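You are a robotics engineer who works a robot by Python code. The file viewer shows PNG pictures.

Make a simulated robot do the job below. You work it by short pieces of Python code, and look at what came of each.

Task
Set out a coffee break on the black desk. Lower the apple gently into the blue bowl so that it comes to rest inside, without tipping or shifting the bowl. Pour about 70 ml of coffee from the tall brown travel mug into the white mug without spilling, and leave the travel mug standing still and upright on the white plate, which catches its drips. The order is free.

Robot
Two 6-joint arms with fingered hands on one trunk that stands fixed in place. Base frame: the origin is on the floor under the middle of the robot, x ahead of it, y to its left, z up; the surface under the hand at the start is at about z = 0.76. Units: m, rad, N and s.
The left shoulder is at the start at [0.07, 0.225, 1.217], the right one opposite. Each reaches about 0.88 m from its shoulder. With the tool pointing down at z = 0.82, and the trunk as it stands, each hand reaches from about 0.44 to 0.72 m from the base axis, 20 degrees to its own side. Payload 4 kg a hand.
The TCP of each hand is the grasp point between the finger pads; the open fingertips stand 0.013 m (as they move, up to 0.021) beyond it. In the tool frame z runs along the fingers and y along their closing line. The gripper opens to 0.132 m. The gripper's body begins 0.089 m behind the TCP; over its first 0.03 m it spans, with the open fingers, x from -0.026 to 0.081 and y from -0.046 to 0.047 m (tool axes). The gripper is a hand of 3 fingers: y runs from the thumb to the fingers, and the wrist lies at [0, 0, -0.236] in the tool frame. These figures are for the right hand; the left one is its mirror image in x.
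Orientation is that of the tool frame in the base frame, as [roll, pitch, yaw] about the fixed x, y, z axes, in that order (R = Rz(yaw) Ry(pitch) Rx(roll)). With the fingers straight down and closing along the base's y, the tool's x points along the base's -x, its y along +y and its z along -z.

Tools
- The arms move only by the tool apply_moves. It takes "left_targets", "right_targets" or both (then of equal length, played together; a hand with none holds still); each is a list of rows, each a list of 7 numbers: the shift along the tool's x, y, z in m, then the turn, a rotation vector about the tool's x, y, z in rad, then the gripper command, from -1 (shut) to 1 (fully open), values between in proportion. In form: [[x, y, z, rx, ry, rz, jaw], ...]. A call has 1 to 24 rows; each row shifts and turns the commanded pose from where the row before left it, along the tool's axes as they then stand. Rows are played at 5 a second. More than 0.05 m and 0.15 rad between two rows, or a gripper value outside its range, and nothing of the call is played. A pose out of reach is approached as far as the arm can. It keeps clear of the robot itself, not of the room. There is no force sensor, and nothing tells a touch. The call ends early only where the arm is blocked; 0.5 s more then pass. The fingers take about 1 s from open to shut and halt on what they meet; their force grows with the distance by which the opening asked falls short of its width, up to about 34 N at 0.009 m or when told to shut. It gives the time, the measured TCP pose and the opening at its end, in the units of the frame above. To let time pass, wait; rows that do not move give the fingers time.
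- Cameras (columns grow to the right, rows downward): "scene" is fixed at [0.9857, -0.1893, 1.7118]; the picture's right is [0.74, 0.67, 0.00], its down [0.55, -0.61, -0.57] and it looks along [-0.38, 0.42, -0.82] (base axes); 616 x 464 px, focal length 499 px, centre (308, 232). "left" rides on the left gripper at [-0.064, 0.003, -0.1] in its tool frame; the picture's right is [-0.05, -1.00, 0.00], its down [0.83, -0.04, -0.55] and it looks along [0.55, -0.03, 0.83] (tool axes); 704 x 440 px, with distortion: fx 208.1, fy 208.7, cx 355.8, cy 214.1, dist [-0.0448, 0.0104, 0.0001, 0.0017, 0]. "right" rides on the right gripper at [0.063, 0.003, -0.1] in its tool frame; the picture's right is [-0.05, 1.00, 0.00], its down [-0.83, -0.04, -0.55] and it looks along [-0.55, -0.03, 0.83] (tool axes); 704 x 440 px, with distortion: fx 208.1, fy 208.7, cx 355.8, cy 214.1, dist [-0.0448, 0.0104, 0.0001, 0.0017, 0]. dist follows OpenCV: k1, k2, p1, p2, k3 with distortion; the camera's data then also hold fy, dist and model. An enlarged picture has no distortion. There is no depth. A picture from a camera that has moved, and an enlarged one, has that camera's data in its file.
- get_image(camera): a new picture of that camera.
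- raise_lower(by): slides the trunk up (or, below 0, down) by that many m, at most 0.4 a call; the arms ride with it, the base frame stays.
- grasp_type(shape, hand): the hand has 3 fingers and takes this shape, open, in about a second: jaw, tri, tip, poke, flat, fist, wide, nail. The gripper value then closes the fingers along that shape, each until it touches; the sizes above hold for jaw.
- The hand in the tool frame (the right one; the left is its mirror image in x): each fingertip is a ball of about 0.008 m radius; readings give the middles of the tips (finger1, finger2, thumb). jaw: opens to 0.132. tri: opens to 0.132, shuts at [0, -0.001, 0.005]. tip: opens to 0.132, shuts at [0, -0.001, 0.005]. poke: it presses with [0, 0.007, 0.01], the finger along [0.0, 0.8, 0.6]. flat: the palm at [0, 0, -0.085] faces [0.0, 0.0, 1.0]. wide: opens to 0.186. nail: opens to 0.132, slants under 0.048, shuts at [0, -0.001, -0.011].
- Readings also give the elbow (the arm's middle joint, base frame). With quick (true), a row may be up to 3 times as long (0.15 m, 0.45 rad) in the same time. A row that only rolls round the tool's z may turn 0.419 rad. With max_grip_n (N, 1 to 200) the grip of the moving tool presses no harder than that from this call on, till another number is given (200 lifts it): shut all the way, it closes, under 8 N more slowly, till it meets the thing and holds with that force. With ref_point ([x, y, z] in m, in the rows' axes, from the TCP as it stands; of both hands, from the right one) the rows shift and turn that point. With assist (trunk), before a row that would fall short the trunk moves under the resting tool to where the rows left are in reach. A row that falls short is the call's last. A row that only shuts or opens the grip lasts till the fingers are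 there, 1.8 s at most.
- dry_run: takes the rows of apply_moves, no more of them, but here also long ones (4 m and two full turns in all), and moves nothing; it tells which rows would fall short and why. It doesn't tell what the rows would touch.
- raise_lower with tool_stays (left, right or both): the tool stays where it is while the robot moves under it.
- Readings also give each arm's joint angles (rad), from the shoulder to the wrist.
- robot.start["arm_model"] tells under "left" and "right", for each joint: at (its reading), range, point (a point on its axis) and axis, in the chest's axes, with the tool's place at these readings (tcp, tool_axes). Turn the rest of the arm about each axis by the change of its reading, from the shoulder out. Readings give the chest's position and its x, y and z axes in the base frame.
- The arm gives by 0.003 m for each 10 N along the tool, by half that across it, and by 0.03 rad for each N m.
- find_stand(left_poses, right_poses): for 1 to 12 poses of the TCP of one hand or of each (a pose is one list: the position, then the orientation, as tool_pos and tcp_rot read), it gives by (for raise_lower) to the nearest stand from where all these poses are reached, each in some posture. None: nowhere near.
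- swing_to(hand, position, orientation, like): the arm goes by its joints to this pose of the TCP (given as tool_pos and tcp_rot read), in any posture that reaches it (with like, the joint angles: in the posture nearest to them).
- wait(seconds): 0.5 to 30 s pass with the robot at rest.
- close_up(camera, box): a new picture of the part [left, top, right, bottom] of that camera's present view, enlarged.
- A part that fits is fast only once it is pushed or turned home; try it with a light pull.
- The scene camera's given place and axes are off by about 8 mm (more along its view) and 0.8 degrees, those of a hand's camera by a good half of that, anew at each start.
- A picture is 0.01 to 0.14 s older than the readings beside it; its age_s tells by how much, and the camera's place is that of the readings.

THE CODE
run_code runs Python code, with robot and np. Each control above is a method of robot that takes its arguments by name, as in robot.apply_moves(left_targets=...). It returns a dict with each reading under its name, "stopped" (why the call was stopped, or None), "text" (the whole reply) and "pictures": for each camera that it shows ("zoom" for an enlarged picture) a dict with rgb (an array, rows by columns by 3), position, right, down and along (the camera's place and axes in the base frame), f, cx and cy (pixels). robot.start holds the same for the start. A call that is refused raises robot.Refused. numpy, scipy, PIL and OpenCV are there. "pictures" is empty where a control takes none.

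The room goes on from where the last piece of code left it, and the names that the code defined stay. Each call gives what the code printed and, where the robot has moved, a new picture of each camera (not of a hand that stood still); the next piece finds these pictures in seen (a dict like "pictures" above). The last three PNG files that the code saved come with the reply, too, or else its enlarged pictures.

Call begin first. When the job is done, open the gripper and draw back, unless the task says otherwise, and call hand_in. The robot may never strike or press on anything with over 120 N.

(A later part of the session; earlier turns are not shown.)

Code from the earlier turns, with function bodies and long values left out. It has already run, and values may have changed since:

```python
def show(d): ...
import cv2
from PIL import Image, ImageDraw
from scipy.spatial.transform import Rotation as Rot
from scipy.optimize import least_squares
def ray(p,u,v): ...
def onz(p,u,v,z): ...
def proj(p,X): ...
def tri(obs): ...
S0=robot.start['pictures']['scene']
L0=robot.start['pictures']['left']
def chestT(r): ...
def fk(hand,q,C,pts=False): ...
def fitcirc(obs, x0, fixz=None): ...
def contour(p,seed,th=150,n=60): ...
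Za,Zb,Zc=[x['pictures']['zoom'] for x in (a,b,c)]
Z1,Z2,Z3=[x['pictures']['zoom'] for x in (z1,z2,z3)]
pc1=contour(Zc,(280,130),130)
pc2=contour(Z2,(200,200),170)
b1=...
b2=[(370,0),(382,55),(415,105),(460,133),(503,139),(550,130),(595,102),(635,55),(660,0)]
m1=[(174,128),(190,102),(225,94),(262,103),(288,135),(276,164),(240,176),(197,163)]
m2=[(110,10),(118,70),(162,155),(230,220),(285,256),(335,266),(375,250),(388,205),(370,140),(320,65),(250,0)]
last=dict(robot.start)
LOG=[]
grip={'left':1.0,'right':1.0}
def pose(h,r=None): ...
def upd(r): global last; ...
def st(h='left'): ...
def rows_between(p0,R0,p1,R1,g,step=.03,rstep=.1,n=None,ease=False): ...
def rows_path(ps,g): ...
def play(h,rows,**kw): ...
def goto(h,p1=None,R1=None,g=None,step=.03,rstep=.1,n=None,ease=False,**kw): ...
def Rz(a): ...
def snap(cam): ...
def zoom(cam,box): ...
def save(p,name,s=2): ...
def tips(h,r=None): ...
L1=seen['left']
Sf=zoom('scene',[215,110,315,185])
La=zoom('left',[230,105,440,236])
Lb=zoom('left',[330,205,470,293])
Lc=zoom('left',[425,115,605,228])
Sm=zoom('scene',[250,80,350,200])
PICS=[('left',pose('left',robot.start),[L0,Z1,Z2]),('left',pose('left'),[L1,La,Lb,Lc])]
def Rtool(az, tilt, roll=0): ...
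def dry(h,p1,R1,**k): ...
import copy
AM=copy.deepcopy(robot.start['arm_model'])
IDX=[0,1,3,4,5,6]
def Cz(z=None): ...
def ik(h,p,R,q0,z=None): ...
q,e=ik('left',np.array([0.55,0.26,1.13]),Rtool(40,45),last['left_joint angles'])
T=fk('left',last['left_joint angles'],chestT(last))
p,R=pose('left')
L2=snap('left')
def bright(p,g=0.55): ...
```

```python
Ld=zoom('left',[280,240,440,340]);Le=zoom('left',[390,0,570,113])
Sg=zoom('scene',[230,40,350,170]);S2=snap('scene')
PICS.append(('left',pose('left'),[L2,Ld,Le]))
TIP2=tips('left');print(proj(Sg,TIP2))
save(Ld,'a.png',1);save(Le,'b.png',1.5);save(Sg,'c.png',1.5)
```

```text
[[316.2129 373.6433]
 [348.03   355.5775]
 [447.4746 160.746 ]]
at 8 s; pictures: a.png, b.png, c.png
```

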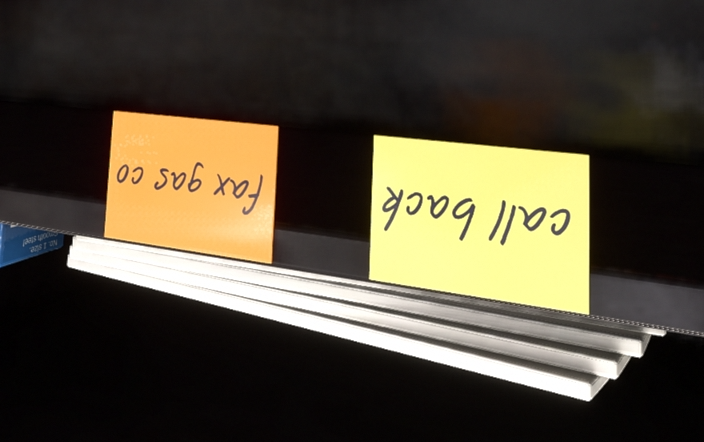

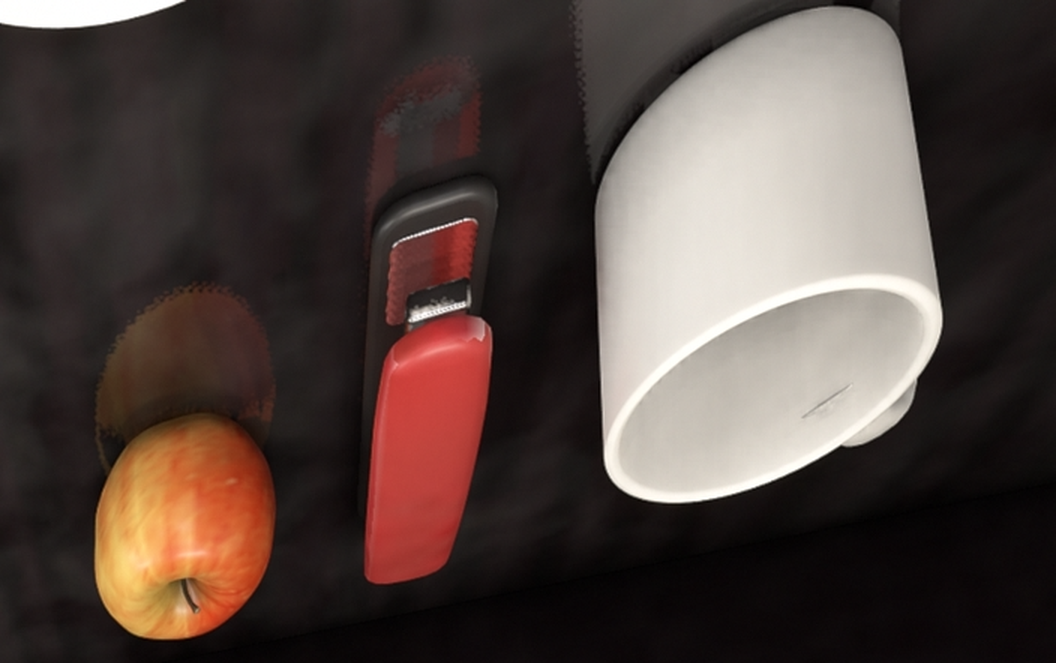

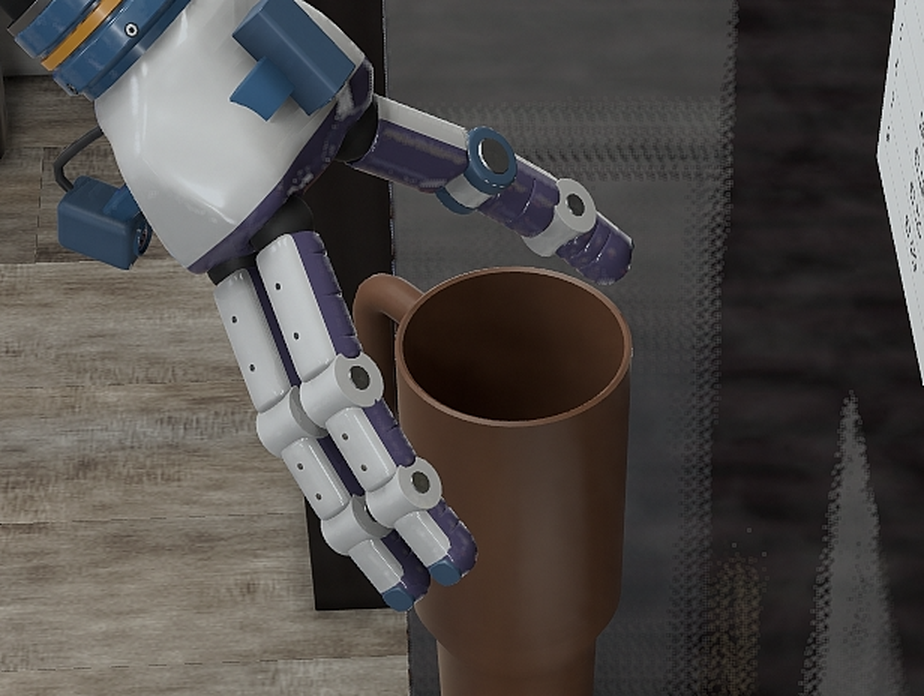

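```python
# camera corrections expressed in each camera's own axes: 3 rot, 3 trans
CAL={'scene':np.zeros(6),'left':np.zeros(6),'right':np.zeros(6)}
def camof(p):
    if 'cam' in p: return p['cam']
    return 'scene' if np.linalg.norm(np.array(p['position'])-S0['position'])<1e-3 else 'left'
def cor(p,cal=None):
    c=(cal or CAL)[camof(p)]
    M=np.stack([p['right'],p['down'],p['along']],1);U,_,V=np.linalg.svd(M);M=U@V
    M2=M@Rot.from_rotvec(c[:3]).as_matrix()
    return {**p,'right':M2[:,0],'down':M2[:,1],'along':M2[:,2],'position':np.array(p['position'])+M@c[3:]}
def rays(p,pts):
    pts=np.array(pts,float).reshape(-1,2)
    if p.get('dist') is not None:
        K=np.array([[p['f'],0,p['cx']],[0,p.get('fy',p['f']),p['cy']],[0,0,1.]])
        xy=cv2.undistortPoints(pts[:,None,:],K,np.array(p['dist'],float))[:,0]
    else: xy=(pts-[p['cx'],p['cy']])/p['f']
    d=np.array(p['along'])+xy[:,:1]*p['right']+xy[:,1:]*p['down'];return d/np.linalg.norm(d,axis=1)[:,None]
def onzs(p,pts,z):
    d=rays(p,pts);o=np.array(p['position']);return o+d*((z-o[2])/d[:,2:3])
def s15(l): return [((u+.5)/1.5-.5,(v+.5)/1.5-.5) for u,v in l]
def s2(l): return [((u+.5)/2-.5,(v+.5)/2-.5) for u,v in l]
PT={ # landmark: observations
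'o_bn':[(Ld,113,111),(Z3,269,368)],'o_bf':[(Ld,278,126),(Z3,242,283)],'o_tn':[(Ld,105,236),(Z3,293,307)],'o_tf':[(Ld,271,262),(Z3,262,220)],
'y_bn':[(Ld,374,135),(Z3,228,240)],'y_bf':[(Ld,589,155),(Z3,206,165)],'y_tn':[(Ld,369,279),(Z3,246,186)],'y_tf':[(Ld,588,314),(Z3,221,106)],
'sheet':[(Zb,112,80),(Lb,1019/1.5,256/1.5),(L0,137,112.5)],
'stem':[(Zb,387,345),(Lb,248/1.5,497/1.5),(Le,197/1.5,610/1.5)],
'crack':[(Zb,255,121),(Lb,796/1.5,453/1.5),(Le,827/1.5,401/1.5),(Z1,201,130)],
}
KN=[(Sf,274,398,tips('left',LOG[0])[0]),(Sf,365,395,tips('left',LOG[0])[1]),(Sg,402/1.5,588/1.5,TIP2[0]),(Sg,450/1.5,560/1.5,TIP2[1]),(Sg,612/1.5,262/1.5,TIP2[2])]
pc3=contour(La,(500,200),170)
CI={'plate':([(Zc,pc1),(Z2,pc2),(La,pc3)],[.6,.34,.79,.097]),
'bowl':([(Zc,b1),(Z2,b2),(La,s15([(61,225),(85,140),(150,93),(210,81),(300,100),(380,160),(428,235),(441,300),(420,380),(360,432),(285,445),(190,421),(110,350)]))],[.72,.17,.83,.072]),
'mug':([(Zb,m1),(Z1,m2),(Lb,s15([(643,445),(670,390),(730,357),(785,348),(845,362),(875,410),(850,465),(790,500),(730,509),(670,493)])),(Le,s15([(606,460),(640,385),(720,320),(800,284),(870,274),(925,288),(942,322),(915,385),(840,448),(750,490),(670,502),(620,488)]))],[.64,.58,.87,.04]),
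'tm':([(Sm,s2([(443,195),(470,125),(540,85),(612,75),(690,88),(755,128),(783,192),(755,260),(690,297),(612,307),(535,295),(470,255)])),(Lc,s15([(440,417),(520,353),(600,319),(690,305),(770,322),(812,370),(815,430),(780,505),(710,577),(630,627)]))],[.44,.42,1.0,.048])}
def BA(verbose=True):
    pk=list(PT);ck=list(CI);cams=['scene','left','right']
    x0=np.r_[np.concatenate([CAL[c] for c in cams]),np.concatenate([tri([(cor(p),u,v) for p,u,v in PT[k]])[0] for k in pk]),np.concatenate([CI[k][1] for k in ck])]
    def un(x):
        return {c:x[6*i:6*i+6] for i,c in enumerate(cams)},{k:x[18+3*i:21+3*i] for i,k in enumerate(pk)},{k:x[18+3*len(pk)+4*i:][:4] for i,k in enumerate(ck)}
    def res(x,pr=False):
        cal,P,Cc=un(x);out=[];cache={}
        def cc(p):
            if id(p) not in cache: cache[id(p)]=cor(p,cal)
            return cache[id(p)]
        out+=list(cal['scene']/np.r_[[.014]*3,.008,.008,.015])
        for c in('left','right'): out+=list(cal[c]/np.r_[[.008]*3,.004,.004,.006])
        for k in pk:
            e=[(proj(cc(p),P[k])[0]-[u,v])/p['f']/.002 for p,u,v in PT[k]];out+=list(np.ravel(e))
            if pr: print(k,P[k],'n %.3f t %.3f'%(P[k][:2]@[.707,.707],P[k][:2]@[.707,-.707]),np.round(np.linalg.norm(e,axis=1),1))
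        for p,u,v,X in KN:
            e=(proj(cc(p),X)[0]-[u,v])/p['f']/.003;out+=list(e)
            if pr: print('kn',e)
        for k in ck:
            es=[]
            for p,pts in CI[k][0]:
                q=cc(p);X=onzs(q,pts,Cc[k][2]);D=np.linalg.norm(X-q['position'],axis=1)
                e=(np.hypot(*(X[:,:2]-Cc[k][:2]).T)-Cc[k][3])/D/.002*np.sqrt(5/len(pts));out+=list(e);es.append(np.linalg.norm(e)/np.sqrt(5))
            if pr: print(k,Cc[k],np.round(es,1))
        return np.array(out)
    s=least_squares(res,x0,x_scale=.01,loss='soft_l1');cal,P,Cc=un(s.x)
    CAL.update(cal)
    for k in ck: CI[k]=(CI[k][0],Cc[k])
    if verbose: res(s.x,True);print(cal)
    return P,Cc
P,Cc=BA()
```

```text
o_bn [0.838  0.3077 1.2074] n 0.810 t 0.375 [0.1 0.1]
o_bf [0.7851 0.3614 1.2071] n 0.811 t 0.300 [0.3 0.7]
o_tn [0.8384 0.3086 1.257 ] n 0.811 t 0.375 [0.4 0.7]
o_tf [0.7852 0.3616 1.2566] n 0.811 t 0.299 [0.2 0.4]
y_bn [0.7567 0.3887 1.2071] n 0.810 t 0.260 [0.  0.1]
y_bf [0.7039 0.4426 1.2071] n 0.811 t 0.185 [0.3 1. ]
y_tn [0.7569 0.3886 1.2565] n 0.810 t 0.260 [0.4 2.9]
y_tf [0.7037 0.442  1.2566] n 0.810 t 0.185 [0. 0.]
sheet [0.531  0.6166 0.8419] n 0.811 t -0.061 [0.  0.3 0.2]
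stem [0.8101 0.5506 0.8297] n 0.962 t 0.183 [0.1 0.1 0.1]
crack [0.6335 0.652  0.8425] n 0.909 t -0.013 [0.1 0.3 0.1 0.1]
kn [ 0.1032 -0.2257]
kn [ 0.297  -0.4022]
kn [ 0.6383 -0.5007]
kn [ 0.562  -0.3933]
kn [-0.6865 -0.3649]
plate [0.593  0.3532 0.7838 0.0988] [0.2 0.4 0.4]
bowl [0.7191 0.1849 0.8309 0.0745] [0.3 1.3 0.5]
mug [0.6338 0.6169 0.8564 0.0403] [0.2 0.3 0.4 0.7]
tm [0.4307 0.4318 0.9964 0.047 ] [0.3 0.4]
{'scene': array([ 0.0006,  0.0118,  0.0064,  0.0095, -0.0079,  0.0086]), 'left': array([-0.0077,  0.0013, -0.0083, -0.0027,  0.0065,  0.0016]), 'right': array([ 0., -0.,  0., -0.,  0.,  0.])}
at 8 s; pictures: none, as the robot has not moved
```

```python
def camat(h,c,R):
    off=np.array([-0.064 if h=='left' else 0.063,0.003,-0.1]);return np.array(c)-R@off
R=Rtool(20,0);p=camat('left',[0.431,0.432,1.18],R);print(p)
if dry('left',p,R):
    goto('left',p,R);st()
    L3=snap('left');c=proj(cor(L3),[0.431,0.432,0.996])[0];print(c)
    Lf=zoom('left',[c[0]-120,max(0,c[1]-80),c[0]+120,max(0,c[1]-80)+150]);save(bright(Lf,.5),'a.png',1.5)
```

```text
[0.4901 0.4567 1.08  ]
every row is in reach
left fingertips at the last pose, as now bent (base frame): [[0.506, 0.382, 1.075], [0.528, 0.39, 1.075], [0.466, 0.526, 1.076]]
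left t 10.5 pos [0.4915 0.4565 1.08  ] x [0.9417 0.3363 0.002 ] y [ 0.3363 -0.9417  0.0026] z [ 0.0028 -0.0018 -1.    ] gap 0.1318 q [2.854, 0.819, 0.0, 1.684, -0.848, -1.185, -1.138] elb [0.1625, 0.46, 1.4191] chest [0.0238, -0.0003, 1.2166] stopped None
[361.3704  63.1747]
at 10 s; pictures: scene, left, a.png
```

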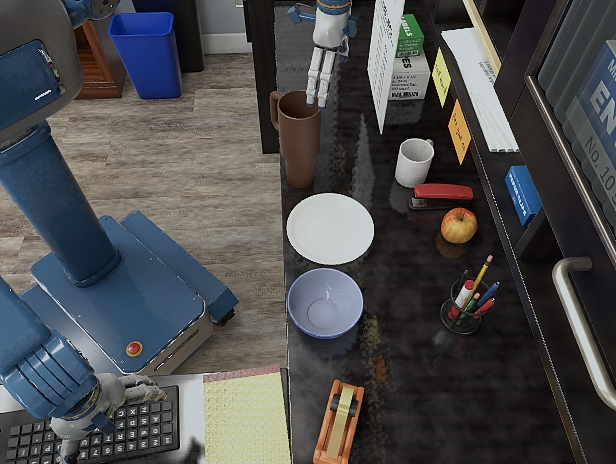

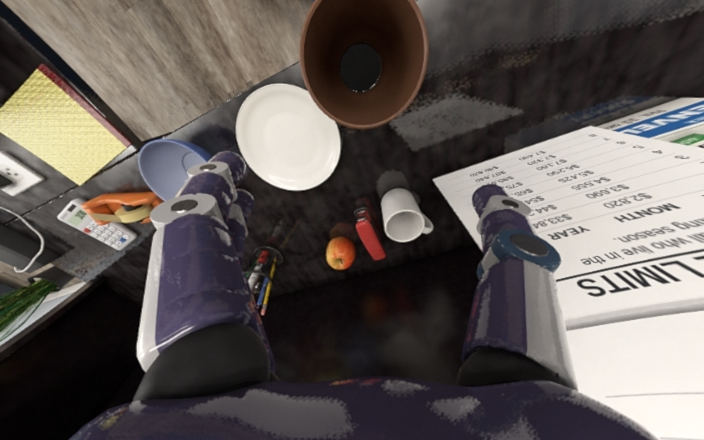

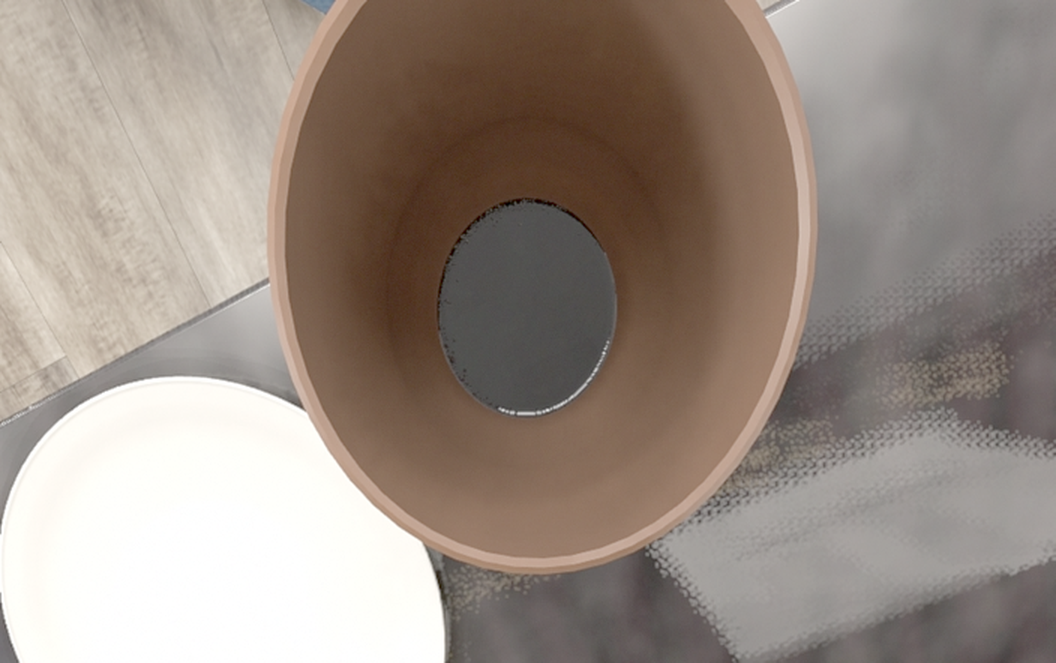

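```python
Lg=zoom('left',[310,170,470,280]);Lh=zoom('left',[215,70,375,200])
PICS.append(('left',pose('left'),[L3,Lf,Lg,Lh]))
R=Rtool(20,0);p=camat('left',[0.431-0.034,0.432-0.012,1.15],R);print(p)
goto('left',p,R);st()
L4=snap('left');c=proj(cor(L4),[0.431,0.432,0.996])[0];print(c)
Li=zoom('left',[c[0]-130,max(0,c[1]-90),c[0]+130,max(0,c[1]-90)+165]);save(bright(Li,.5),'a.png',1.5)
save(Lg,'b.png',1.5)
```

```text
[0.4561 0.4447 1.05  ]
left t 11.5 pos [0.455  0.4441 1.0498] x [ 0.9387  0.3448 -0.003 ] y [ 0.3448 -0.9387 -0.0046] z [-0.0044  0.0033 -1.    ] gap 0.1318 q [2.967, 1.004, 0.0, 1.866, -1.079, -1.229, -0.955] elb [0.1305, 0.498, 1.3818] chest [0.024, -0.0006, 1.2167] stopped None
[355.7313 126.8494]
at 12 s; pictures: scene, left, a.png, b.png
```

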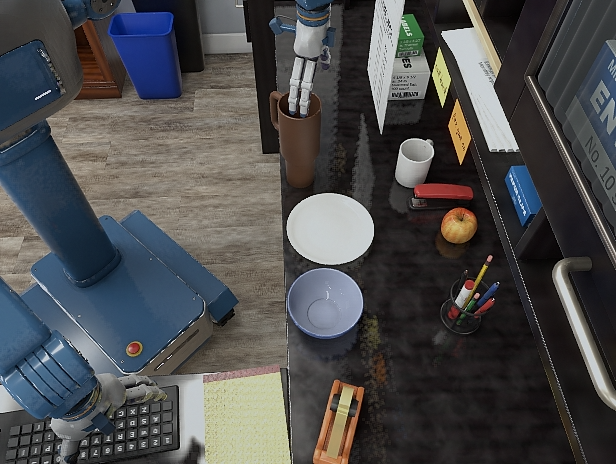

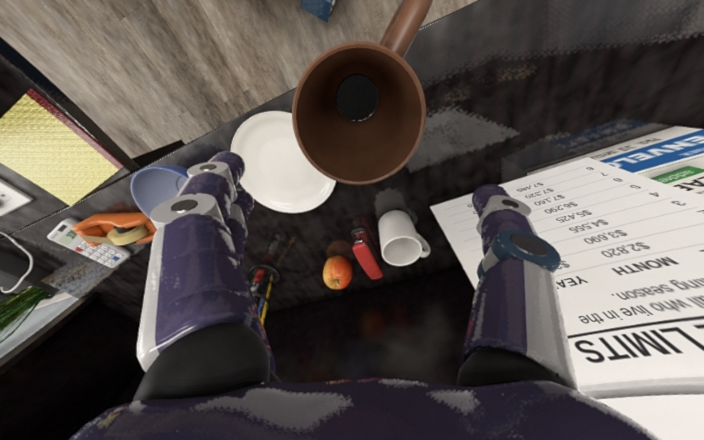

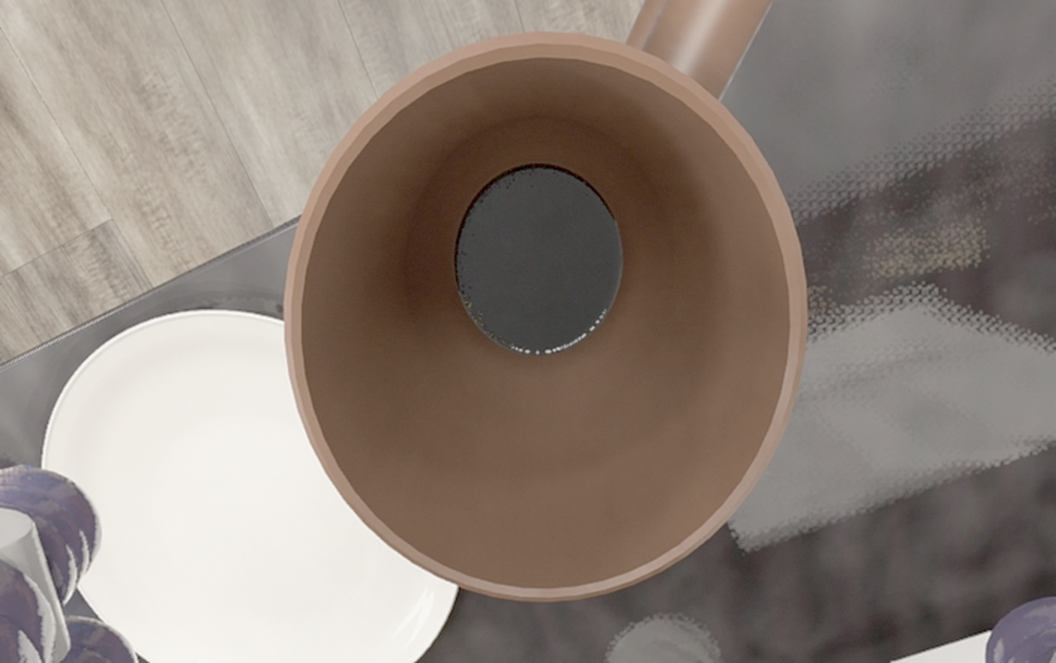

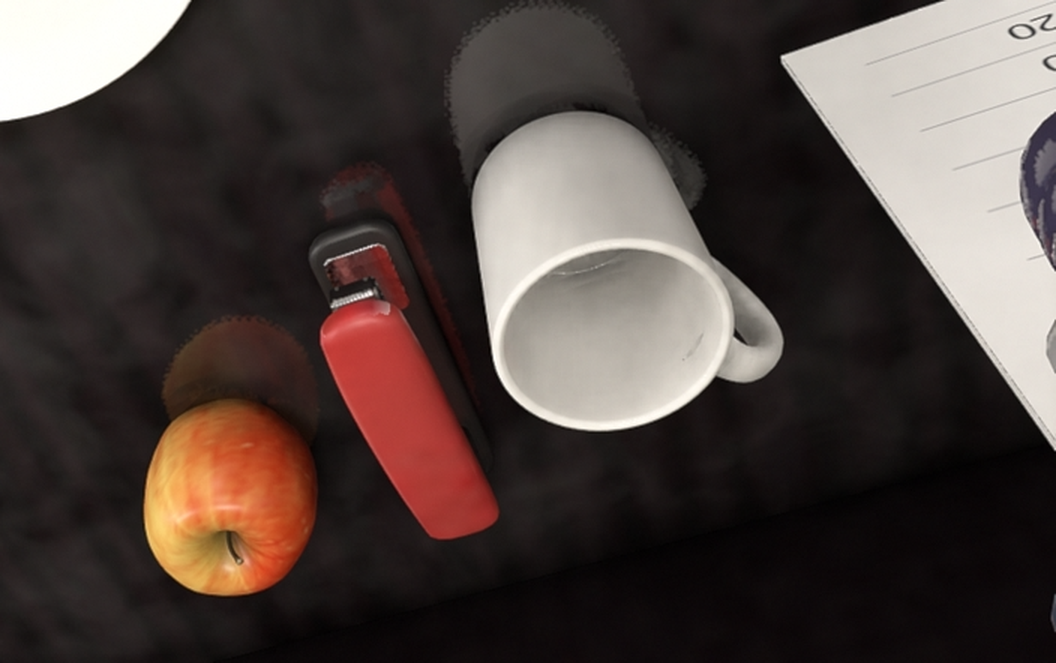

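```python
Lj=zoom('left',[310,195,470,300])
PT['sheet'].append((Lg,*s15([(781,56)])[0]));PT['stem'].append((Lg,*s15([(240,562)])[0]));PT['crack'].append((Lg,*s15([(693,346)])[0]))
CI['mug'][0].append((Lg,s15([(492,350),(505,300),(555,254),(625,238),(690,254),(728,300),(733,335),(715,382),(665,420),(605,431),(545,418),(503,385)])))
CI['tm'][0].append((Li,s15([(285,320),(305,200),(375,100),(460,45),(550,32),(640,49),(725,105),(785,200),(807,320),(790,420),(730,520),(645,582),(550,602),(455,583),(365,520),(305,420)])))
CI['tm'][0].append((Lf,s15([(332,0),(285,110),(269,240),(290,370),(350,482),(440,552),(540,573),(640,555),(735,482),(795,370),(818,240),(803,110),(758,0)])))
CI['cof']=([(Li,s15([(455,260),(470,200),(505,171),(539,164),(580,176),(612,210),(624,258),(612,308),(580,343),(539,356),(497,342),(466,307)])),
 (Lf,s15([(438,305),(452,245),(485,210),(526,198),(572,212),(604,250),(617,305),(605,362),(570,403),(526,417),(482,403),(450,362)]))],[.431,.432,.82,.03])
CI['tmin']=([(Li,s15([(302,322),(322,210),(388,117),(465,70),(548,57),(635,72),(715,125),(772,212),(790,322),(775,415),(718,508),(640,567),(550,587),(460,568),(377,508),(320,415)]))],[.431,.432,.996,.044])
tin=CI.pop('tmin')
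P,Cc=BA()
print('inner',fitcirc([(cor(p),q) for p,q in tin[0]],tin[1],fixz=Cc['tm'][2]))
# silhouette profile from the scene camera
def sil(p,u,v,c):
    o,d=ray(cor(p),u,v);dh=d[:2];s=np.dot(np.array(c)-o[:2],dh)/np.dot(dh,dh);X=o+d*s
    return round(X[2],4),round(np.linalg.norm(X[:2]-c),4)
c=Cc['tm'][:2]
for (l,rr) in [((445,240),(781,240)),((452,340),(777,340)),((458,450),(772,450)),((464,545),(768,545)),((480,592),(753,592)),((502,622),(732,618)),((505,660),(731,660)),((509,720),(727,720)),((513,770),(724,770))]:
    A=sil(Sm,*s2([l])[0],c);B=sil(Sm,*s2([rr])[0],c);print(A,B,(A[1]+B[1])/2)
print('base',fitcirc([(cor(Sm),s2([(515,785),(535,812),(575,831),(615,836),(660,830),(700,811),(721,785)])),(cor(Lc),s15([(95,205),(110,165),(150,127),(200,110),(235,114)]))],[.43,.43,.76,.033]))
print('mug base',fitcirc([(cor(Zb),[(160,215),(172,240),(195,254),(215,258)]),(cor(Lb),s15([(596,255),(620,215),(665,190),(710,183),(755,193)])),(cor(Lg),s15([(473,195),(490,152),(535,120),(585,111),(630,122)]))],[.63,.61,.76,.038]))
save(Lj,'a.png',1.5)
```

```text
o_bn [0.84   0.3081 1.2074] n 0.812 t 0.376 [0.1 0.1]
o_bf [0.7869 0.3621 1.2071] n 0.812 t 0.300 [0.3 0.6]
o_tn [0.8404 0.309  1.2572] n 0.813 t 0.376 [0.4 0.8]
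o_tf [0.787  0.3624 1.2569] n 0.813 t 0.300 [0.2 0.5]
y_bn [0.7583 0.3895 1.2071] n 0.812 t 0.261 [0.1 0.1]
y_bf [0.7052 0.4438 1.2072] n 0.812 t 0.185 [0.3 1.1]
y_tn [0.7585 0.3894 1.2568] n 0.812 t 0.261 [0.4 2.8]
y_tf [0.7051 0.4432 1.257 ] n 0.812 t 0.185 [0.  0.1]
sheet [0.5306 0.6202 0.8382] n 0.814 t -0.063 [0.1 0.3 0.2 0.2]
stem [0.8121 0.5529 0.827 ] n 0.965 t 0.183 [0.2 0.4 0.2 0.8]
crack [0.6342 0.655  0.8398] n 0.911 t -0.015 [0.2 0.  0.2 0.2 0.4]
kn [ 0.1651 -0.4917]
kn [ 0.2907 -0.674 ]
kn [ 0.5901 -0.6614]
kn [ 0.4736 -0.5406]
kn [-0.9329 -0.2906]
plate [0.5933 0.3541 0.7805 0.0996] [0.2 0.5 0.4]
bowl [0.7202 0.1846 0.8283 0.075 ] [0.3 1.3 0.5]
mug [0.6346 0.6199 0.8537 0.0405] [0.2 0.4 0.4 0.7 1.1]
tm [0.4293 0.4337 0.9945 0.0478] [0.4 1.  1.3 1.4]
cof [0.4291 0.4334 0.7954 0.0328] [0.5 0.4]
{'scene': array([ 0.0006,  0.0122,  0.0074,  0.0095, -0.0066,  0.0034]), 'left': array([-0.0062,  0.0017, -0.0082, -0.0027,  0.0067,  0.0014]), 'right': array([-0.,  0., -0.,  0.,  0., -0.])}
inner (array([0.4285, 0.4336, 0.9983, 0.0445]), np.float64(0.0003034505446296998))
(np.float64(0.9793), np.float64(0.0465)) (np.float64(0.9785), np.float64(0.0471)) 0.0468
(np.float64(0.9421), np.float64(0.0461)) (np.float64(0.9412), np.float64(0.047)) 0.04655
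(np.float64(0.8987), np.float64(0.0462)) (np.float64(0.8977), np.float64(0.0467)) 0.04645
(np.float64(0.8588), np.float64(0.046)) (np.float64(0.8578), np.float64(0.0465)) 0.04625
(np.float64(0.8377), np.float64(0.0419)) (np.float64(0.8368), np.float64(0.0424)) 0.04215
(np.float64(0.8236), np.float64(0.0355)) (np.float64(0.8245), np.float64(0.0361)) 0.0358
(np.float64(0.8061), np.float64(0.0351)) (np.float64(0.8053), np.float64(0.0361)) 0.0356
(np.float64(0.7777), np.float64(0.0347)) (np.float64(0.7768), np.float64(0.0353)) 0.035
(np.float64(0.7532), np.float64(0.0342)) (np.float64(0.7523), np.float64(0.0348)) 0.0345
base (array([0.4297, 0.4341, 0.759 , 0.0352]), np.float64(0.0005436648812612403))
mug base (array([0.6349, 0.621 , 0.7606, 0.0383]), np.float64(0.00041463677967129326))
at 12 s; pictures: a.png
```

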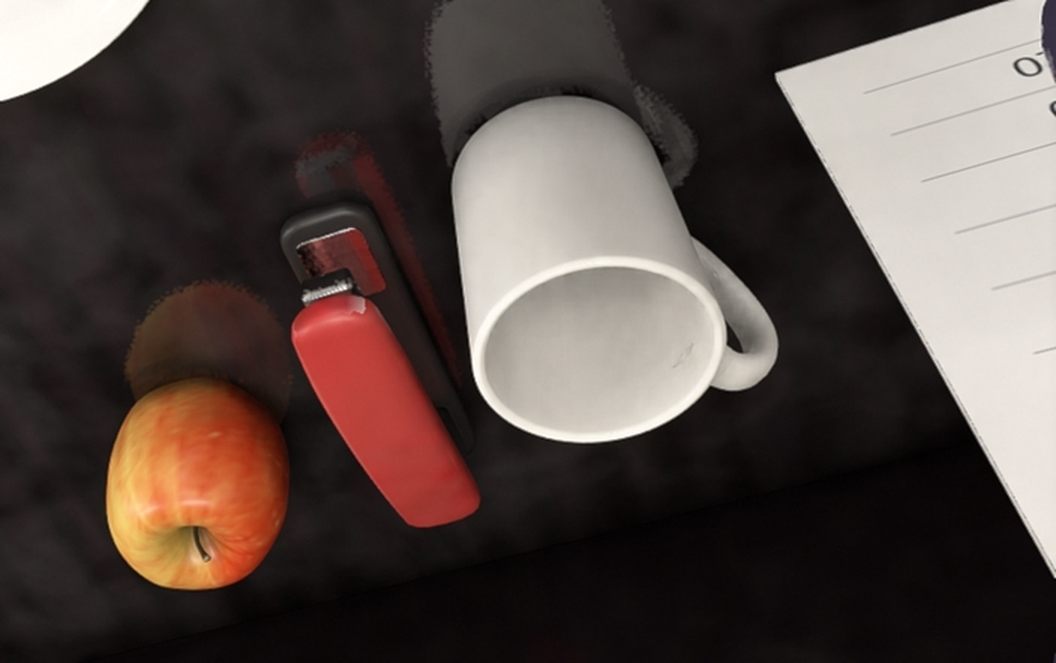

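```python
NN=np.array([.7071,.7071,0]);TT=np.array([.7071,-.7071,0])
def nt(X): return 'n %.3f t %.3f z %.3f'%(X@NN,X@TT,X[2])
tmc=np.array([0.4295,0.4339])
for p,u,v in [(L4,415,2),(L4,395,45)]:
    X=onz(cor(p),u,v,.98);d=X[:2]-tmc;print('handle',X,np.degrees(np.arctan2(d[1],d[0])),np.linalg.norm(d))
# handle points in the handle's vertical plane
def onplane(p,u,v,P0,nrm):
    o,d=ray(cor(p),u,v);return o+d*np.dot(P0-o,nrm)/np.dot(d,nrm)
ha=np.radians(172);hn=np.array([-np.sin(ha),np.cos(ha),0])
for u,v in s15([(520,205),(600,160),(670,148),(790,195),(905,240),(860,300),(780,335)]):
    X=onplane(Lc,u,v,np.r_[tmc,1],hn);print('h',round(np.linalg.norm(X[:2]-tmc),3),round(X[2],3))
for nm,o in {'st front L':[(Lb,538,318),(Le,492,335),(Lg,398,308),(Lj,378,298)],'st front R':[(Lb,452,315),(Le,388,360),(Lg,321,335),(Lj,291,322)],
  'st back L':[(Lb,472,528),(Le,442,572),(Lg,497,520),(Lj,480,508)],'st back R':[(Lb,400,520),(Le,366,578),(Lg,432,537),(Lj,412,525)],
  'apple c':[(Lb,232,422),(Le,185,527),(Lg,231,497),(Lj,198,484),(Zb,372*1.5,383*1.5)]}.items():
    X,e=tri([(cor(p),*s15([(u,v)])[0]) for p,u,v in o]);print(nm,X,nt(X),np.round(e,4))
ap=X
for p,w in [(Lb,186/1.5),(Le,180/1.5),(Lg,173/1.5),(Lj,182/1.5),(Zb,120)]:
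    q=cor(p);print('apple width',w/q['f']*np.dot(ap-q['position'],q['along']))
print('desk edge',[nt(onz(cor(La),*s15([uv])[0],.76)) for uv in [(100,28),(1000,92)]],nt(onz(cor(Lc),*s15([(1000,112)])[0],.76)))
print('pens',nt(tri([(cor(S0),461,314),(cor(L2),337,88),(cor(L1),293,243)])[0]),nt(tri([(cor(S0),490,257),(cor(L2),350,151),(cor(L1),292,297)])[0]))
```

```text
handle [0.3528 0.4372 0.98  ] 177.55153440402327 0.07679435938946078
handle [0.3762 0.4364 0.98  ] 177.36746654477727 0.05339684103779173
h 0.058 0.873
h 0.081 0.871
h 0.093 0.882
h 0.091 0.926
h 0.09 0.96
h 0.072 0.972
h 0.056 0.972
st front L [0.6806 0.5658 0.807 ] n 0.881 t 0.081 z 0.807 [0.0002 0.002  0.0012 0.0026]
st front R [0.7033 0.5431 0.8069] n 0.881 t 0.113 z 0.807 [0.0004 0.0009 0.0013 0.0025]
st back L [0.7754 0.6582 0.797 ] n 1.014 t 0.083 z 0.797 [0.0002 0.0016 0.0007 0.0014]
st back R [0.7987 0.6383 0.7928] n 1.016 t 0.113 z 0.793 [0.0008 0.0009 0.0009 0.001 ]
apple c [0.8141 0.5475 0.7895] n 0.963 t 0.189 z 0.790 [0.0006 0.0021 0.001  0.0005 0.0005]
apple width 0.07626279594110592
apple width 0.07906927880521117
apple width 0.07613130114667277
apple width 0.07602438415757697
apple width 0.08241061279802211
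desk edge ['n 0.561 t 0.451 z 0.760', 'n 0.562 t 0.074 z 0.760'] n 0.558 t -0.304 z 0.760
pens n 0.922 t 0.396 z 0.763 n 0.943 t 0.360 z 0.933
at 12 s; pictures: none, as the robot has not moved
```

```python
AM0=copy.deepcopy(robot.start['arm_model'])
def setAM(x):
    for h in('left','right'):
        m=copy.deepcopy(AM0[h])
        if h=='left':
            d=np.array([x[0],0,x[1]]);e=np.array([x[2],0,x[3]])
            for i in (5,6): m['point'][i]=list(np.array(m['point'][i])+d)
            m['point'][4]=list(np.array(m['point'][4])+np.array([x[9],0,x[10]]))
            m['tcp']=list(np.array(m['tcp'])+d+e)
            for i,k in zip([0,1,3,4,5],range(4,9)): m['at'][i]+=x[k]
            AM[h]=m
def rs(x,pr=False):
    setAM(x);o=[]
    for r in [robot.start]+LOG:
        T=fk('left',r['left_joint angles'],chestT(r));p,R=pose('left',r);e=np.r_[T[:3,3]-p,.2*Rot.from_matrix(T[:3,:3]@R.T).as_rotvec()];o+=list(e)
        if pr: print(e)
    return np.r_[o,0.02*x]
xs=least_squares(rs,np.zeros(11)).x;rs(xs,True);print(xs)
def allik(h,p,R,z,N=14):
    rng=np.random.default_rng(0);rg=np.array(AM[h]['range']);out=[]
    for i in range(N):
        q0=rng.uniform(rg[:,0],rg[:,1]);q0[0]=rng.uniform(1,2.9);q0[1]=rng.uniform(0,1)
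        q,e=ik(h,np.array(p,float),R,q0,z)
        if e<1e-3 and all(np.abs(q-o).max()>.05 for o in out): out.append(q)
    return out
def rep(nm,p,R,zs,h='left'):
    for z in zs:
        for q in allik(h,p,R,z):
            P=fk(h,q,Cz(z),True)[1];print(nm,z,np.round(q,2),'elb',np.round(P[3],2),'wr',np.round(P[5],2))
rep('side@plate',[.593,.354,.93],Rtool(25,90,180),[1.0,1.1,1.2])
rep('pour0',[.69,.563,.91],Rtool(45,90,180),[1.0,1.1,1.2])
rep('pour85',[.69,.563,.91],Rtool(45,90,180-85),[1.0,1.1,1.2])
```

```text
[-0.0016 -0.0006  0.0015 -0.0004 -0.0011  0.0005]
[-0.0015 -0.0008  0.0004 -0.0003 -0.0008  0.0006]
[-0.0021  0.0028 -0.0042  0.0008 -0.002   0.0009]
[ 0.0008  0.0029  0.0005 -0.0002 -0.0007  0.0009]
[ 0.0018  0.0012 -0.0003  0.0002 -0.001   0.0005]
[ 0.0217 -0.008  -0.0012  0.0033  0.0129  0.0022  0.0031 -0.005   0.0047  0.0033  0.0063]
side@plate 1.0 [2.59 0.29 0.   2.33 0.27 1.42 1.28] elb [0.26 0.32 1.25] wr [0.38 0.26 0.93]
side@plate 1.0 [ 2.59  0.27  0.    2.36 -2.86 -1.43 -1.85] elb [0.26 0.31 1.25] wr [0.38 0.26 0.93]
side@plate 1.1 [2.24 0.22 0.   2.21 0.25 1.6  1.44] elb [0.34 0.29 1.27] wr [0.38 0.26 0.93]
side@plate 1.2 [1.9  0.15 0.   2.   0.29 1.69 1.56] elb [0.38 0.27 1.27] wr [0.38 0.26 0.93]
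side@plate 1.2 [ 1.91  0.14  0.    2.02 -2.84 -1.7  -1.57] elb [0.38 0.27 1.27] wr [0.38 0.26 0.93]
pour0 1.0 [2.32 0.57 0.   1.66 0.35 1.16 1.03] elb [0.29 0.4  1.16] wr [0.53 0.4  0.91]
pour0 1.0 [ 2.32  0.56  0.    1.69 -2.79 -1.17 -2.1 ] elb [0.29 0.4  1.16] wr [0.53 0.4  0.91]
pour0 1.1 [2.04 0.5  0.   1.53 0.34 1.22 1.23] elb [0.34 0.38 1.2 ] wr [0.53 0.4  0.91]
pour0 1.1 [ 2.04  0.49  0.    1.56 -2.79 -1.24 -1.91] elb [0.34 0.38 1.2 ] wr [0.53 0.4  0.91]
pour0 1.2 [1.72 0.41 0.   1.3  0.41 1.23 1.37] elb [0.37 0.35 1.21] wr [0.53 0.4  0.91]
pour0 1.2 [ 1.72  0.4   0.    1.33 -2.73 -1.24 -1.77] elb [0.37 0.35 1.21] wr [0.53 0.4  0.91]
pour85 1.0 [2.32 0.57 0.   1.66 0.34 1.16 2.52] elb [0.29 0.4  1.16] wr [0.52 0.4  0.91]
pour85 1.0 [ 2.32  0.56  0.    1.69 -2.79 -1.17 -0.62] elb [0.29 0.4  1.16] wr [0.52 0.4  0.91]
pour85 1.1 [2.03 0.5  0.   1.53 0.34 1.22 2.71] elb [0.34 0.38 1.2 ] wr [0.52 0.4  0.91]
pour85 1.1 [ 2.04  0.49  0.    1.56 -2.8  -1.24 -0.42] elb [0.34 0.38 1.2 ] wr [0.52 0.4  0.91]
pour85 1.2 [1.72 0.41 0.   1.3  0.4  1.23 2.85] elb [0.37 0.35 1.21] wr [0.52 0.4  0.91]
pour85 1.2 [ 1.72  0.4   0.    1.33 -2.73 -1.24 -0.28] elb [0.37 0.35 1.21] wr [0.52 0.4  0.91]
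at 12 s; pictures: none, as the robot has not moved
```

```python
def segd(A,B,c,z0,z1):
    s=np.linspace(0,1,40)[:,None];X=A+(B-A)*s
    return np.min(np.hypot(np.maximum(np.hypot(*(X[:,:2]-c).T)-.048,0),np.maximum(0,X[:,2]-z1)))
apc=np.array([.813,.549,.795])
for az,tl in [(45,55),(45,60),(35,50),(35,55),(30,48)]:
  for z in (.95,1.0,1.05):
    q,e=ik('left',apc,Rtool(az,tl,180),[2,.5,0,.6,0,.3,1.5],z);P=fk('left',q,Cz(z),True)[1]
    print(az,tl,z,'err %.4f'%e,np.round(q,2),'elb',np.round(P[3],2),[round(min(segd(P[1],P[3],np.array(c),0,1.),segd(P[3],P[5],np.array(c),0,1.)),3) for c in (tmc,(.36,.57),(.593,.354))])
for az,tl in [(0,15),(0,25),(20,20)]:
  for z in (1.0,1.05):
    q,e=ik('left',np.array([.72,.185,.805]),Rtool(az,tl,180),[2,0,0,.6,0,-.9,1.5],z);print('bowl',az,tl,z,'err %.4f'%e,np.round(q,2))
for c in (tmc,(.36,.57),(.593,.354)):
  for zz in (.965,1.06):
   for az in (177,):
    q,e=ik('left',np.r_[c,zz],Rtool(az,0),[2.7,.8,0,1.6,-.8,-1.2,1.5]);print('top',c,zz,az,'err %.4f'%e,np.round(q,2))
```

```text
45 55 0.95 err 0.0000 [ 1.97  0.34  0.    0.8   1.93  0.49 -0.23] elb [0.36 0.33 1.04] [np.float64(0.035), np.float64(0.185), np.float64(0.0)]
45 55 1.0 err 0.0000 [ 1.87  0.33  0.    0.77  1.86  0.46 -0.12] elb [0.37 0.33 1.06] [np.float64(0.042), np.float64(0.19), np.float64(0.0)]
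45 55 1.05 err 0.0000 [ 1.74  0.32  0.    0.68  1.84  0.43 -0.06] elb [0.38 0.33 1.07] [np.float64(0.049), np.float64(0.195), np.float64(0.0)]
45 60 0.95 err 0.0000 [1.98 0.34 0.   0.89 1.61 0.48 0.08] elb [0.36 0.33 1.04] [np.float64(0.037), np.float64(0.186), np.float64(0.0)]
45 60 1.0 err 0.0000 [1.88 0.33 0.   0.84 1.53 0.46 0.2 ] elb [0.37 0.33 1.06] [np.float64(0.043), np.float64(0.192), np.float64(0.0)]
45 60 1.05 err 0.0000 [1.75 0.32 0.   0.74 1.5  0.44 0.28] elb [0.38 0.32 1.07] [np.float64(0.049), np.float64(0.197), np.float64(0.0)]
35 50 0.95 err 0.0000 [ 2.01  0.4   0.    0.81  2.29  0.4  -0.73] elb [0.35 0.35 1.05] [np.float64(0.017), np.float64(0.163), np.float64(0.018)]
35 50 1.0 err 0.0000 [ 1.91  0.39  0.    0.79  2.23  0.34 -0.63] elb [0.36 0.35 1.07] [np.float64(0.03), np.float64(0.169), np.float64(0.017)]
35 50 1.05 err 0.0000 [ 1.79  0.38  0.    0.72  2.21  0.29 -0.57] elb [0.37 0.34 1.08] [np.float64(0.039), np.float64(0.175), np.float64(0.016)]
35 55 0.95 err 0.0000 [ 2.04  0.4   0.    0.92  1.87  0.32 -0.32] elb [0.35 0.35 1.05] [np.float64(0.015), np.float64(0.162), np.float64(0.017)]
35 55 1.0 err 0.0000 [ 1.93  0.4   0.    0.88  1.73  0.28 -0.14] elb [0.36 0.35 1.07] [np.float64(0.027), np.float64(0.168), np.float64(0.015)]
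35 55 1.05 err 0.0000 [1.81 0.39 0.   0.81 1.63 0.25 0.01] elb [0.37 0.35 1.09] [np.float64(0.036), np.float64(0.175), np.float64(0.014)]
30 48 0.95 err 0.0000 [ 2.    0.41  0.    0.76 -0.58 -0.4   2.08] elb [0.35 0.35 1.04] [np.float64(0.012), np.float64(0.156), np.float64(0.031)]
30 48 1.0 err 0.0000 [ 1.91  0.42  0.    0.77  2.51  0.32 -0.98] elb [0.36 0.35 1.07] [np.float64(0.026), np.float64(0.159), np.float64(0.031)]
30 48 1.05 err 0.0000 [ 1.79  0.41  0.    0.71  2.53  0.27 -0.96] elb [0.37 0.35 1.08] [np.float64(0.036), np.float64(0.166), np.float64(0.029)]
bowl 0 15 1.0 err 0.0000 [ 2.22 -0.08  0.    1.14  0.04 -0.8   1.62]
bowl 0 15 1.05 err 0.0000 [ 2.13 -0.08  0.    1.15  0.03 -0.71  1.62]
bowl 0 25 1.0 err 0.0000 [ 2.32 -0.09  0.    1.37  0.05 -0.49  1.61]
bowl 0 25 1.05 err 0.0000 [ 2.22 -0.09  0.    1.37  0.04 -0.4   1.62]
bowl 20 20 1.0 err 0.0000 [ 2.25 -0.14  0.    1.22 -0.11 -0.7   2.12]
bowl 20 20 1.05 err 0.0000 [ 2.17 -0.14  0.    1.22 -0.14 -0.62  2.15]
top [0.4295 0.4339] 0.965 177 err 0.0000 [ 2.94  1.28  0.    1.99 -1.4  -1.25  1.94]
top [0.4295 0.4339] 1.06 177 err 0.0165 [ 2.97  0.95  0.    1.89 -1.02 -1.26  1.79]
top (0.36, 0.57) 0.965 177 err 0.0536 [ 2.97  1.45  0.    1.58 -1.43 -1.58  1.53]
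top (0.36, 0.57) 1.06 177 err 0.0630 [ 2.97  1.21  0.    1.49 -1.17 -1.65  1.44]
top (0.593, 0.354) 0.965 177 err 0.0000 [ 2.31  0.33  0.    1.45 -0.29 -0.85  1.46]
top (0.593, 0.354) 1.06 177 err 0.0000 [ 2.48  0.32  0.    1.42 -0.29 -1.04  1.46]
at 12 s; pictures: none, as the robot has not moved
```

```python
qa,e=ik('left',apc,Rtool(42,55,180),[2,.5,0,.6,1.8,.3,0],1.02);Pa=fk('left',qa,Cz(1.02),True)[1]
for c in (tmc,(.40,.52),(.40,.54),(.42,.54),(.38,.55)):
  print(c,nt(np.r_[c,0]),'clear',segd(Pa[3],Pa[5],np.array(c),0,1.))
  for zz in (.965,1.03):
    q,e=ik('left',np.r_[c,zz],Rtool(177,0),[2.7,.8,0,1.6,-.8,-1.2,1.5],1.30);print('  top',zz,'err %.4f'%e,np.round(q,2),np.round(fk('left',q,Cz(1.3),True)[1][3],2))
```

```text
[0.4295 0.4339] n 0.611 t -0.003 z 0.000 clear 0.04107407204539055
  top 0.965 err 0.0000 [ 2.6   1.1   0.    1.95 -1.36 -0.89  1.95] [0.17 0.51 1.41]
  top 1.03 err 0.0000 [ 2.87  1.26  0.    1.99 -1.4  -1.18  1.94] [0.13 0.53 1.39]
(0.4, 0.52) n 0.651 t -0.085 z 0.000 clear 0.12606133450071752
  top 0.965 err 0.0167 [ 2.86  1.56  0.    1.77 -1.61 -1.34  1.72] [0.1  0.55 1.3 ]
  top 1.03 err 0.0259 [ 2.97  1.46  0.    1.77 -1.49 -1.46  1.71] [0.11 0.55 1.33]
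(0.4, 0.54) n 0.665 t -0.099 z 0.000 clear 0.14440450089897533
  top 0.965 err 0.0174 [ 2.86  1.56  0.    1.71 -1.59 -1.34  1.65] [0.1  0.55 1.3 ]
  top 1.03 err 0.0266 [ 2.97  1.47  0.    1.7  -1.49 -1.47  1.65] [0.11 0.55 1.33]
(0.42, 0.54) n 0.679 t -0.085 z 0.000 clear 0.13756208274661924
  top 0.965 err 0.0047 [ 2.87  1.56  0.    1.7  -1.6  -1.3   1.65] [0.1  0.55 1.3 ]
  top 1.03 err 0.0137 [ 2.97  1.46  0.    1.7  -1.48 -1.42  1.64] [0.11 0.55 1.33]
(0.38, 0.55) n 0.658 t -0.120 z 0.000 clear 0.16059932250240147
  top 0.965 err 0.0301 [ 2.85  1.56  0.    1.67 -1.58 -1.38  1.62] [0.1  0.55 1.3 ]
  top 1.03 err 0.0394 [ 2.97  1.48  0.    1.67 -1.49 -1.52  1.61] [0.11 0.55 1.32]
at 12 s; pictures: none, as the robot has not moved
```

```python
qa,e=ik('left',apc,Rtool(45,55,180),[2,.5,0,.6,1.8,.3,0],1.06);Pa=fk('left',qa,Cz(1.06),True)[1];print(qa,e)
for c in (tmc,(.43,.50),(.44,.51),(.45,.52),(.44,.53)):
  print(c,nt(np.r_[c,0]),'clear',segd(Pa[3],Pa[5],np.array(c),0,1.))
  for tl in (0,10):
   for zz in (.965,1.03):
    q,e=ik('left',np.r_[c,zz],Rtool(160,tl),[2.7,.8,0,1.6,-.8,-1.2,1.5],1.30);print('  top',tl,zz,'err %.4f'%e,np.round(q,2),np.round(fk('left',q,Cz(1.3),True)[1][3],2))
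```

```text
[ 1.7078  0.3218  0.      0.6518  1.8442  0.4238 -0.054 ] 7.05742194954157e-11
[0.4295 0.4339] n 0.611 t -0.003 z 0.000 clear 0.04972681809405996
  top 0 0.965 err 0.0000 [ 2.6   1.1   0.    1.95 -1.36 -0.89  1.65] [0.17 0.51 1.41]
  top 0 1.03 err 0.0000 [ 2.87  1.26  0.    1.99 -1.4  -1.18  1.65] [0.13 0.53 1.39]
  top 10 0.965 err 0.0000 [ 2.43  0.8   0.    1.83 -1.03 -0.85  1.53] [0.24 0.46 1.45]
  top 10 1.03 err 0.0000 [ 2.63  0.86  0.    1.88 -1.05 -1.04  1.53] [0.2  0.47 1.47]
(0.43, 0.5) n 0.658 t -0.049 z 0.000 clear 0.10664343402428815
  top 0 0.965 err 0.0000 [ 2.72  1.34  0.    1.8  -1.46 -1.09  1.47] [0.13 0.54 1.35]
  top 0 1.03 err 0.0053 [ 2.97  1.44  0.    1.82 -1.49 -1.37  1.47] [0.11 0.54 1.34]
  top 10 0.965 err 0.0000 [ 2.45  0.96  0.    1.7  -1.1  -0.97  1.39] [0.21 0.49 1.42]
  top 10 1.03 err 0.0000 [ 2.67  1.04  0.    1.74 -1.16 -1.17  1.41] [0.17 0.5  1.43]
(0.44, 0.51) n 0.672 t -0.049 z 0.000 clear 0.11243995964166137
  top 0 0.965 err 0.0000 [ 2.63  1.23  0.    1.74 -1.33 -0.99  1.41] [0.15 0.53 1.38]
  top 0 1.03 err 0.0000 [ 2.96  1.43  0.    1.78 -1.48 -1.34  1.44] [0.11 0.54 1.34]
  top 10 0.965 err 0.0000 [ 2.41  0.93  0.    1.63 -1.04 -0.95  1.33] [0.22 0.48 1.42]
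  top 10 1.03 err 0.0000 [ 2.62  0.99  0.    1.68 -1.1  -1.14  1.35] [0.19 0.49 1.44]
(0.45, 0.52) n 0.686 t -0.049 z 0.000 clear 0.11855094153685704
  top 0 0.965 err 0.0000 [ 2.56  1.15  0.    1.68 -1.22 -0.93  1.34] [0.17 0.52 1.39]
  top 0 1.03 err 0.0000 [ 2.82  1.27  0.    1.72 -1.32 -1.19  1.37] [0.13 0.53 1.38]
  top 10 0.965 err 0.0000 [ 2.37  0.9   0.    1.57 -0.97 -0.94  1.27] [0.24 0.48 1.42]
  top 10 1.03 err 0.0000 [ 2.57  0.95  0.    1.62 -1.04 -1.12  1.29] [0.2  0.49 1.44]
(0.44, 0.53) n 0.686 t -0.064 z 0.000 clear 0.1312160718190426
  top 0 0.965 err 0.0000 [ 2.63  1.26  0.    1.69 -1.32 -1.01  1.35] [0.15 0.53 1.37]
  top 0 1.03 err 0.0007 [ 2.97  1.45  0.    1.73 -1.49 -1.37  1.38] [0.11 0.54 1.33]
  top 10 0.965 err 0.0000 [ 2.4   0.96  0.    1.58 -1.04 -0.97  1.28] [0.22 0.49 1.42]
  top 10 1.03 err 0.0000 [ 2.62  1.02  0.    1.63 -1.11 -1.17  1.3 ] [0.18 0.5  1.43]
at 12 s; pictures: none, as the robot has not moved
```

```python
upd(robot.raise_lower(by=0.08));st();st('right')
Rg=Rtool(165,10)
def chk(h,path,q0=None,z=None,n=6,pr=True):
    q=np.array(last[h+'_joint angles'] if q0 is None else q0);p0,R0=path[0]
    for p1,R1 in path[1:]:
        rv=Rot.from_matrix(R0.T@R1).as_rotvec();p1=np.array(p1,float)
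        for t in np.linspace(0,1,n+1)[1:]:
            q,e=ik(h,p0+(p1-p0)*t,R0@Rot.from_rotvec(rv*t).as_matrix(),q,z)
            if pr or e>1e-3: print('%.4f'%e,np.round(q,2),np.round(fk(h,q,Cz(z),True)[1][3],2))
        p0,R0=p1,R1
    return q
chk('left',[pose('left'),(np.r_[tmc,1.06],Rg)])
dry('left',np.r_[tmc,1.06],Rg)
```

```text
left t 13.1 pos [0.4554 0.4432 1.1284] x [ 0.9394  0.3429 -0.003 ] y [ 0.3429 -0.9394 -0.0046] z [-0.0044  0.0033 -1.    ] gap 0.1318 q [2.972, 1.009, 0.0, 1.871, -1.084, -1.234, -0.951] elb [0.1266, 0.4982, 1.4601] chest [0.0258, 0.0001, 1.2964] stopped None
right t 13.1 pos [ 0.658  -0.2242  1.0196] x [-1.      0.0026  0.002 ] y [ 0.0026  1.     -0.0006] z [-0.002  -0.0006 -1.    ] gap 0.1319 q [2.103, 0.0, 0.0, 1.175, 0.0, -0.913, -1.571] elb [0.3625, -0.2251, 1.4317] chest [0.0258, 0.0001, 1.2964] stopped None
0.0000 [ 2.95  1.    0.    1.91 -1.13 -1.22 -0.48] [0.14 0.5  1.46]
0.0000 [ 2.91  0.97  0.    1.93 -1.13 -1.19 -0.04] [0.15 0.49 1.47]
0.0000 [ 2.86  0.93  0.    1.93 -1.12 -1.17  0.39] [0.16 0.48 1.47]
0.0000 [ 2.81  0.9   0.    1.92 -1.09 -1.15  0.8 ] [0.17 0.48 1.48]
0.0000 [ 2.76  0.88  0.    1.9  -1.05 -1.14  1.2 ] [0.18 0.47 1.48]
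0.0000 [ 2.73  0.89  0.    1.88 -1.03 -1.14  1.6 ] [0.18 0.48 1.47]
every row is in reach
left fingertips at the last pose, as now bent (base frame): [[0.46, 0.503, 1.054], [0.437, 0.509, 1.058], [0.41, 0.362, 1.057]]
at 13 s; pictures: scene, right, left
```

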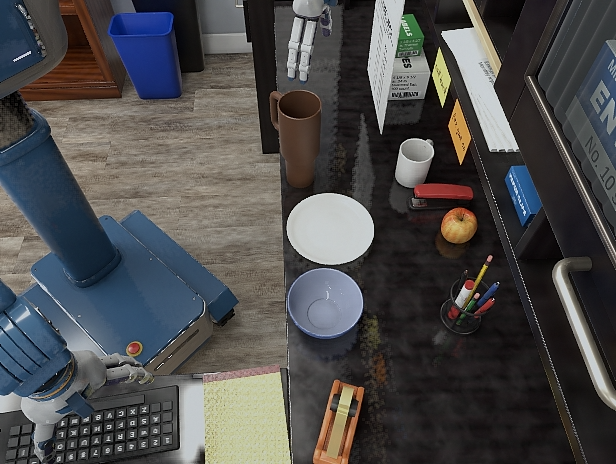

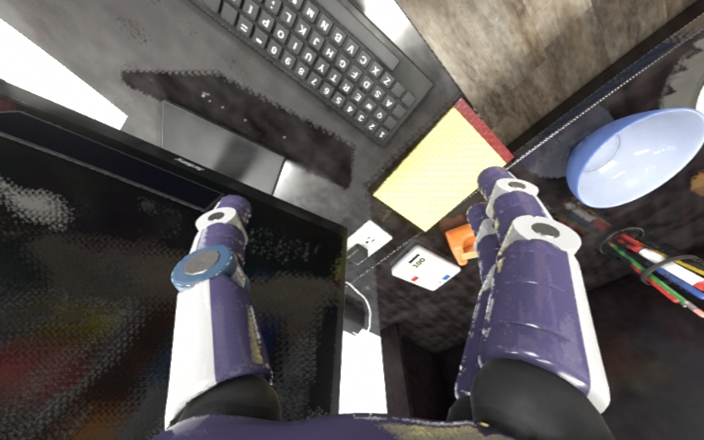

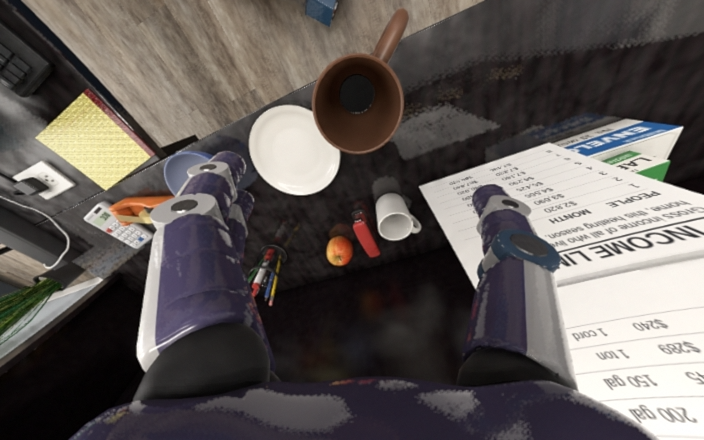

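```python
Lk=zoom('left',[270,40,450,155])
goto('left',np.r_[tmc,1.06],Rg,rstep=.12);st()
L5=snap('left')
def circ(c,z,r,n=72): a=np.linspace(0,2*np.pi,n);return np.stack([c[0]+r*np.cos(a),c[1]+r*np.sin(a),np.full(n,z)],1)
def over(p,curves,name,s=2,pts=(),g=1):
    im=Image.fromarray(bright(p,g)).resize((int(p['rgb'].shape[1]*s),int(p['rgb'].shape[0]*s)),Image.LANCZOS);d=ImageDraw.Draw(im);q=cor(p)
    for X in curves:
        for u,v in (proj(q,X)+.5)*s-.5: d.ellipse([u-1,v-1,u+1,v+1],fill=(0,255,0))
    for X in pts:
        u,v=(proj(q,X)[0]+.5)*s-.5;d.ellipse([u-4,v-4,u+4,v+4],outline=(255,0,0))
    im.save(name)
over(L5,[circ(tmc,.9945,.0478),circ(tmc,.7954,.0328,24)],'a.png',2,tips('left'),.7)
over(Lk,[circ(tmc,.9945,.0478),circ(tmc,.7954,.0328,24)],'b.png',1.5,g=.5)
```

```text
left t 18.6 pos [0.4323 0.4345 1.0613] x [-0.9529  0.2531  0.1672] y [ 0.2564  0.9666 -0.0016] z [-0.162   0.0414 -0.9859] gap 0.1318 q [2.733, 0.909, 0.0, 1.887, -1.049, -1.134, 1.607] elb [0.1769, 0.4766, 1.4666] chest [0.0253, -0.0001, 1.2964] stopped None
at 19 s; pictures: scene, left, a.png, b.png
```

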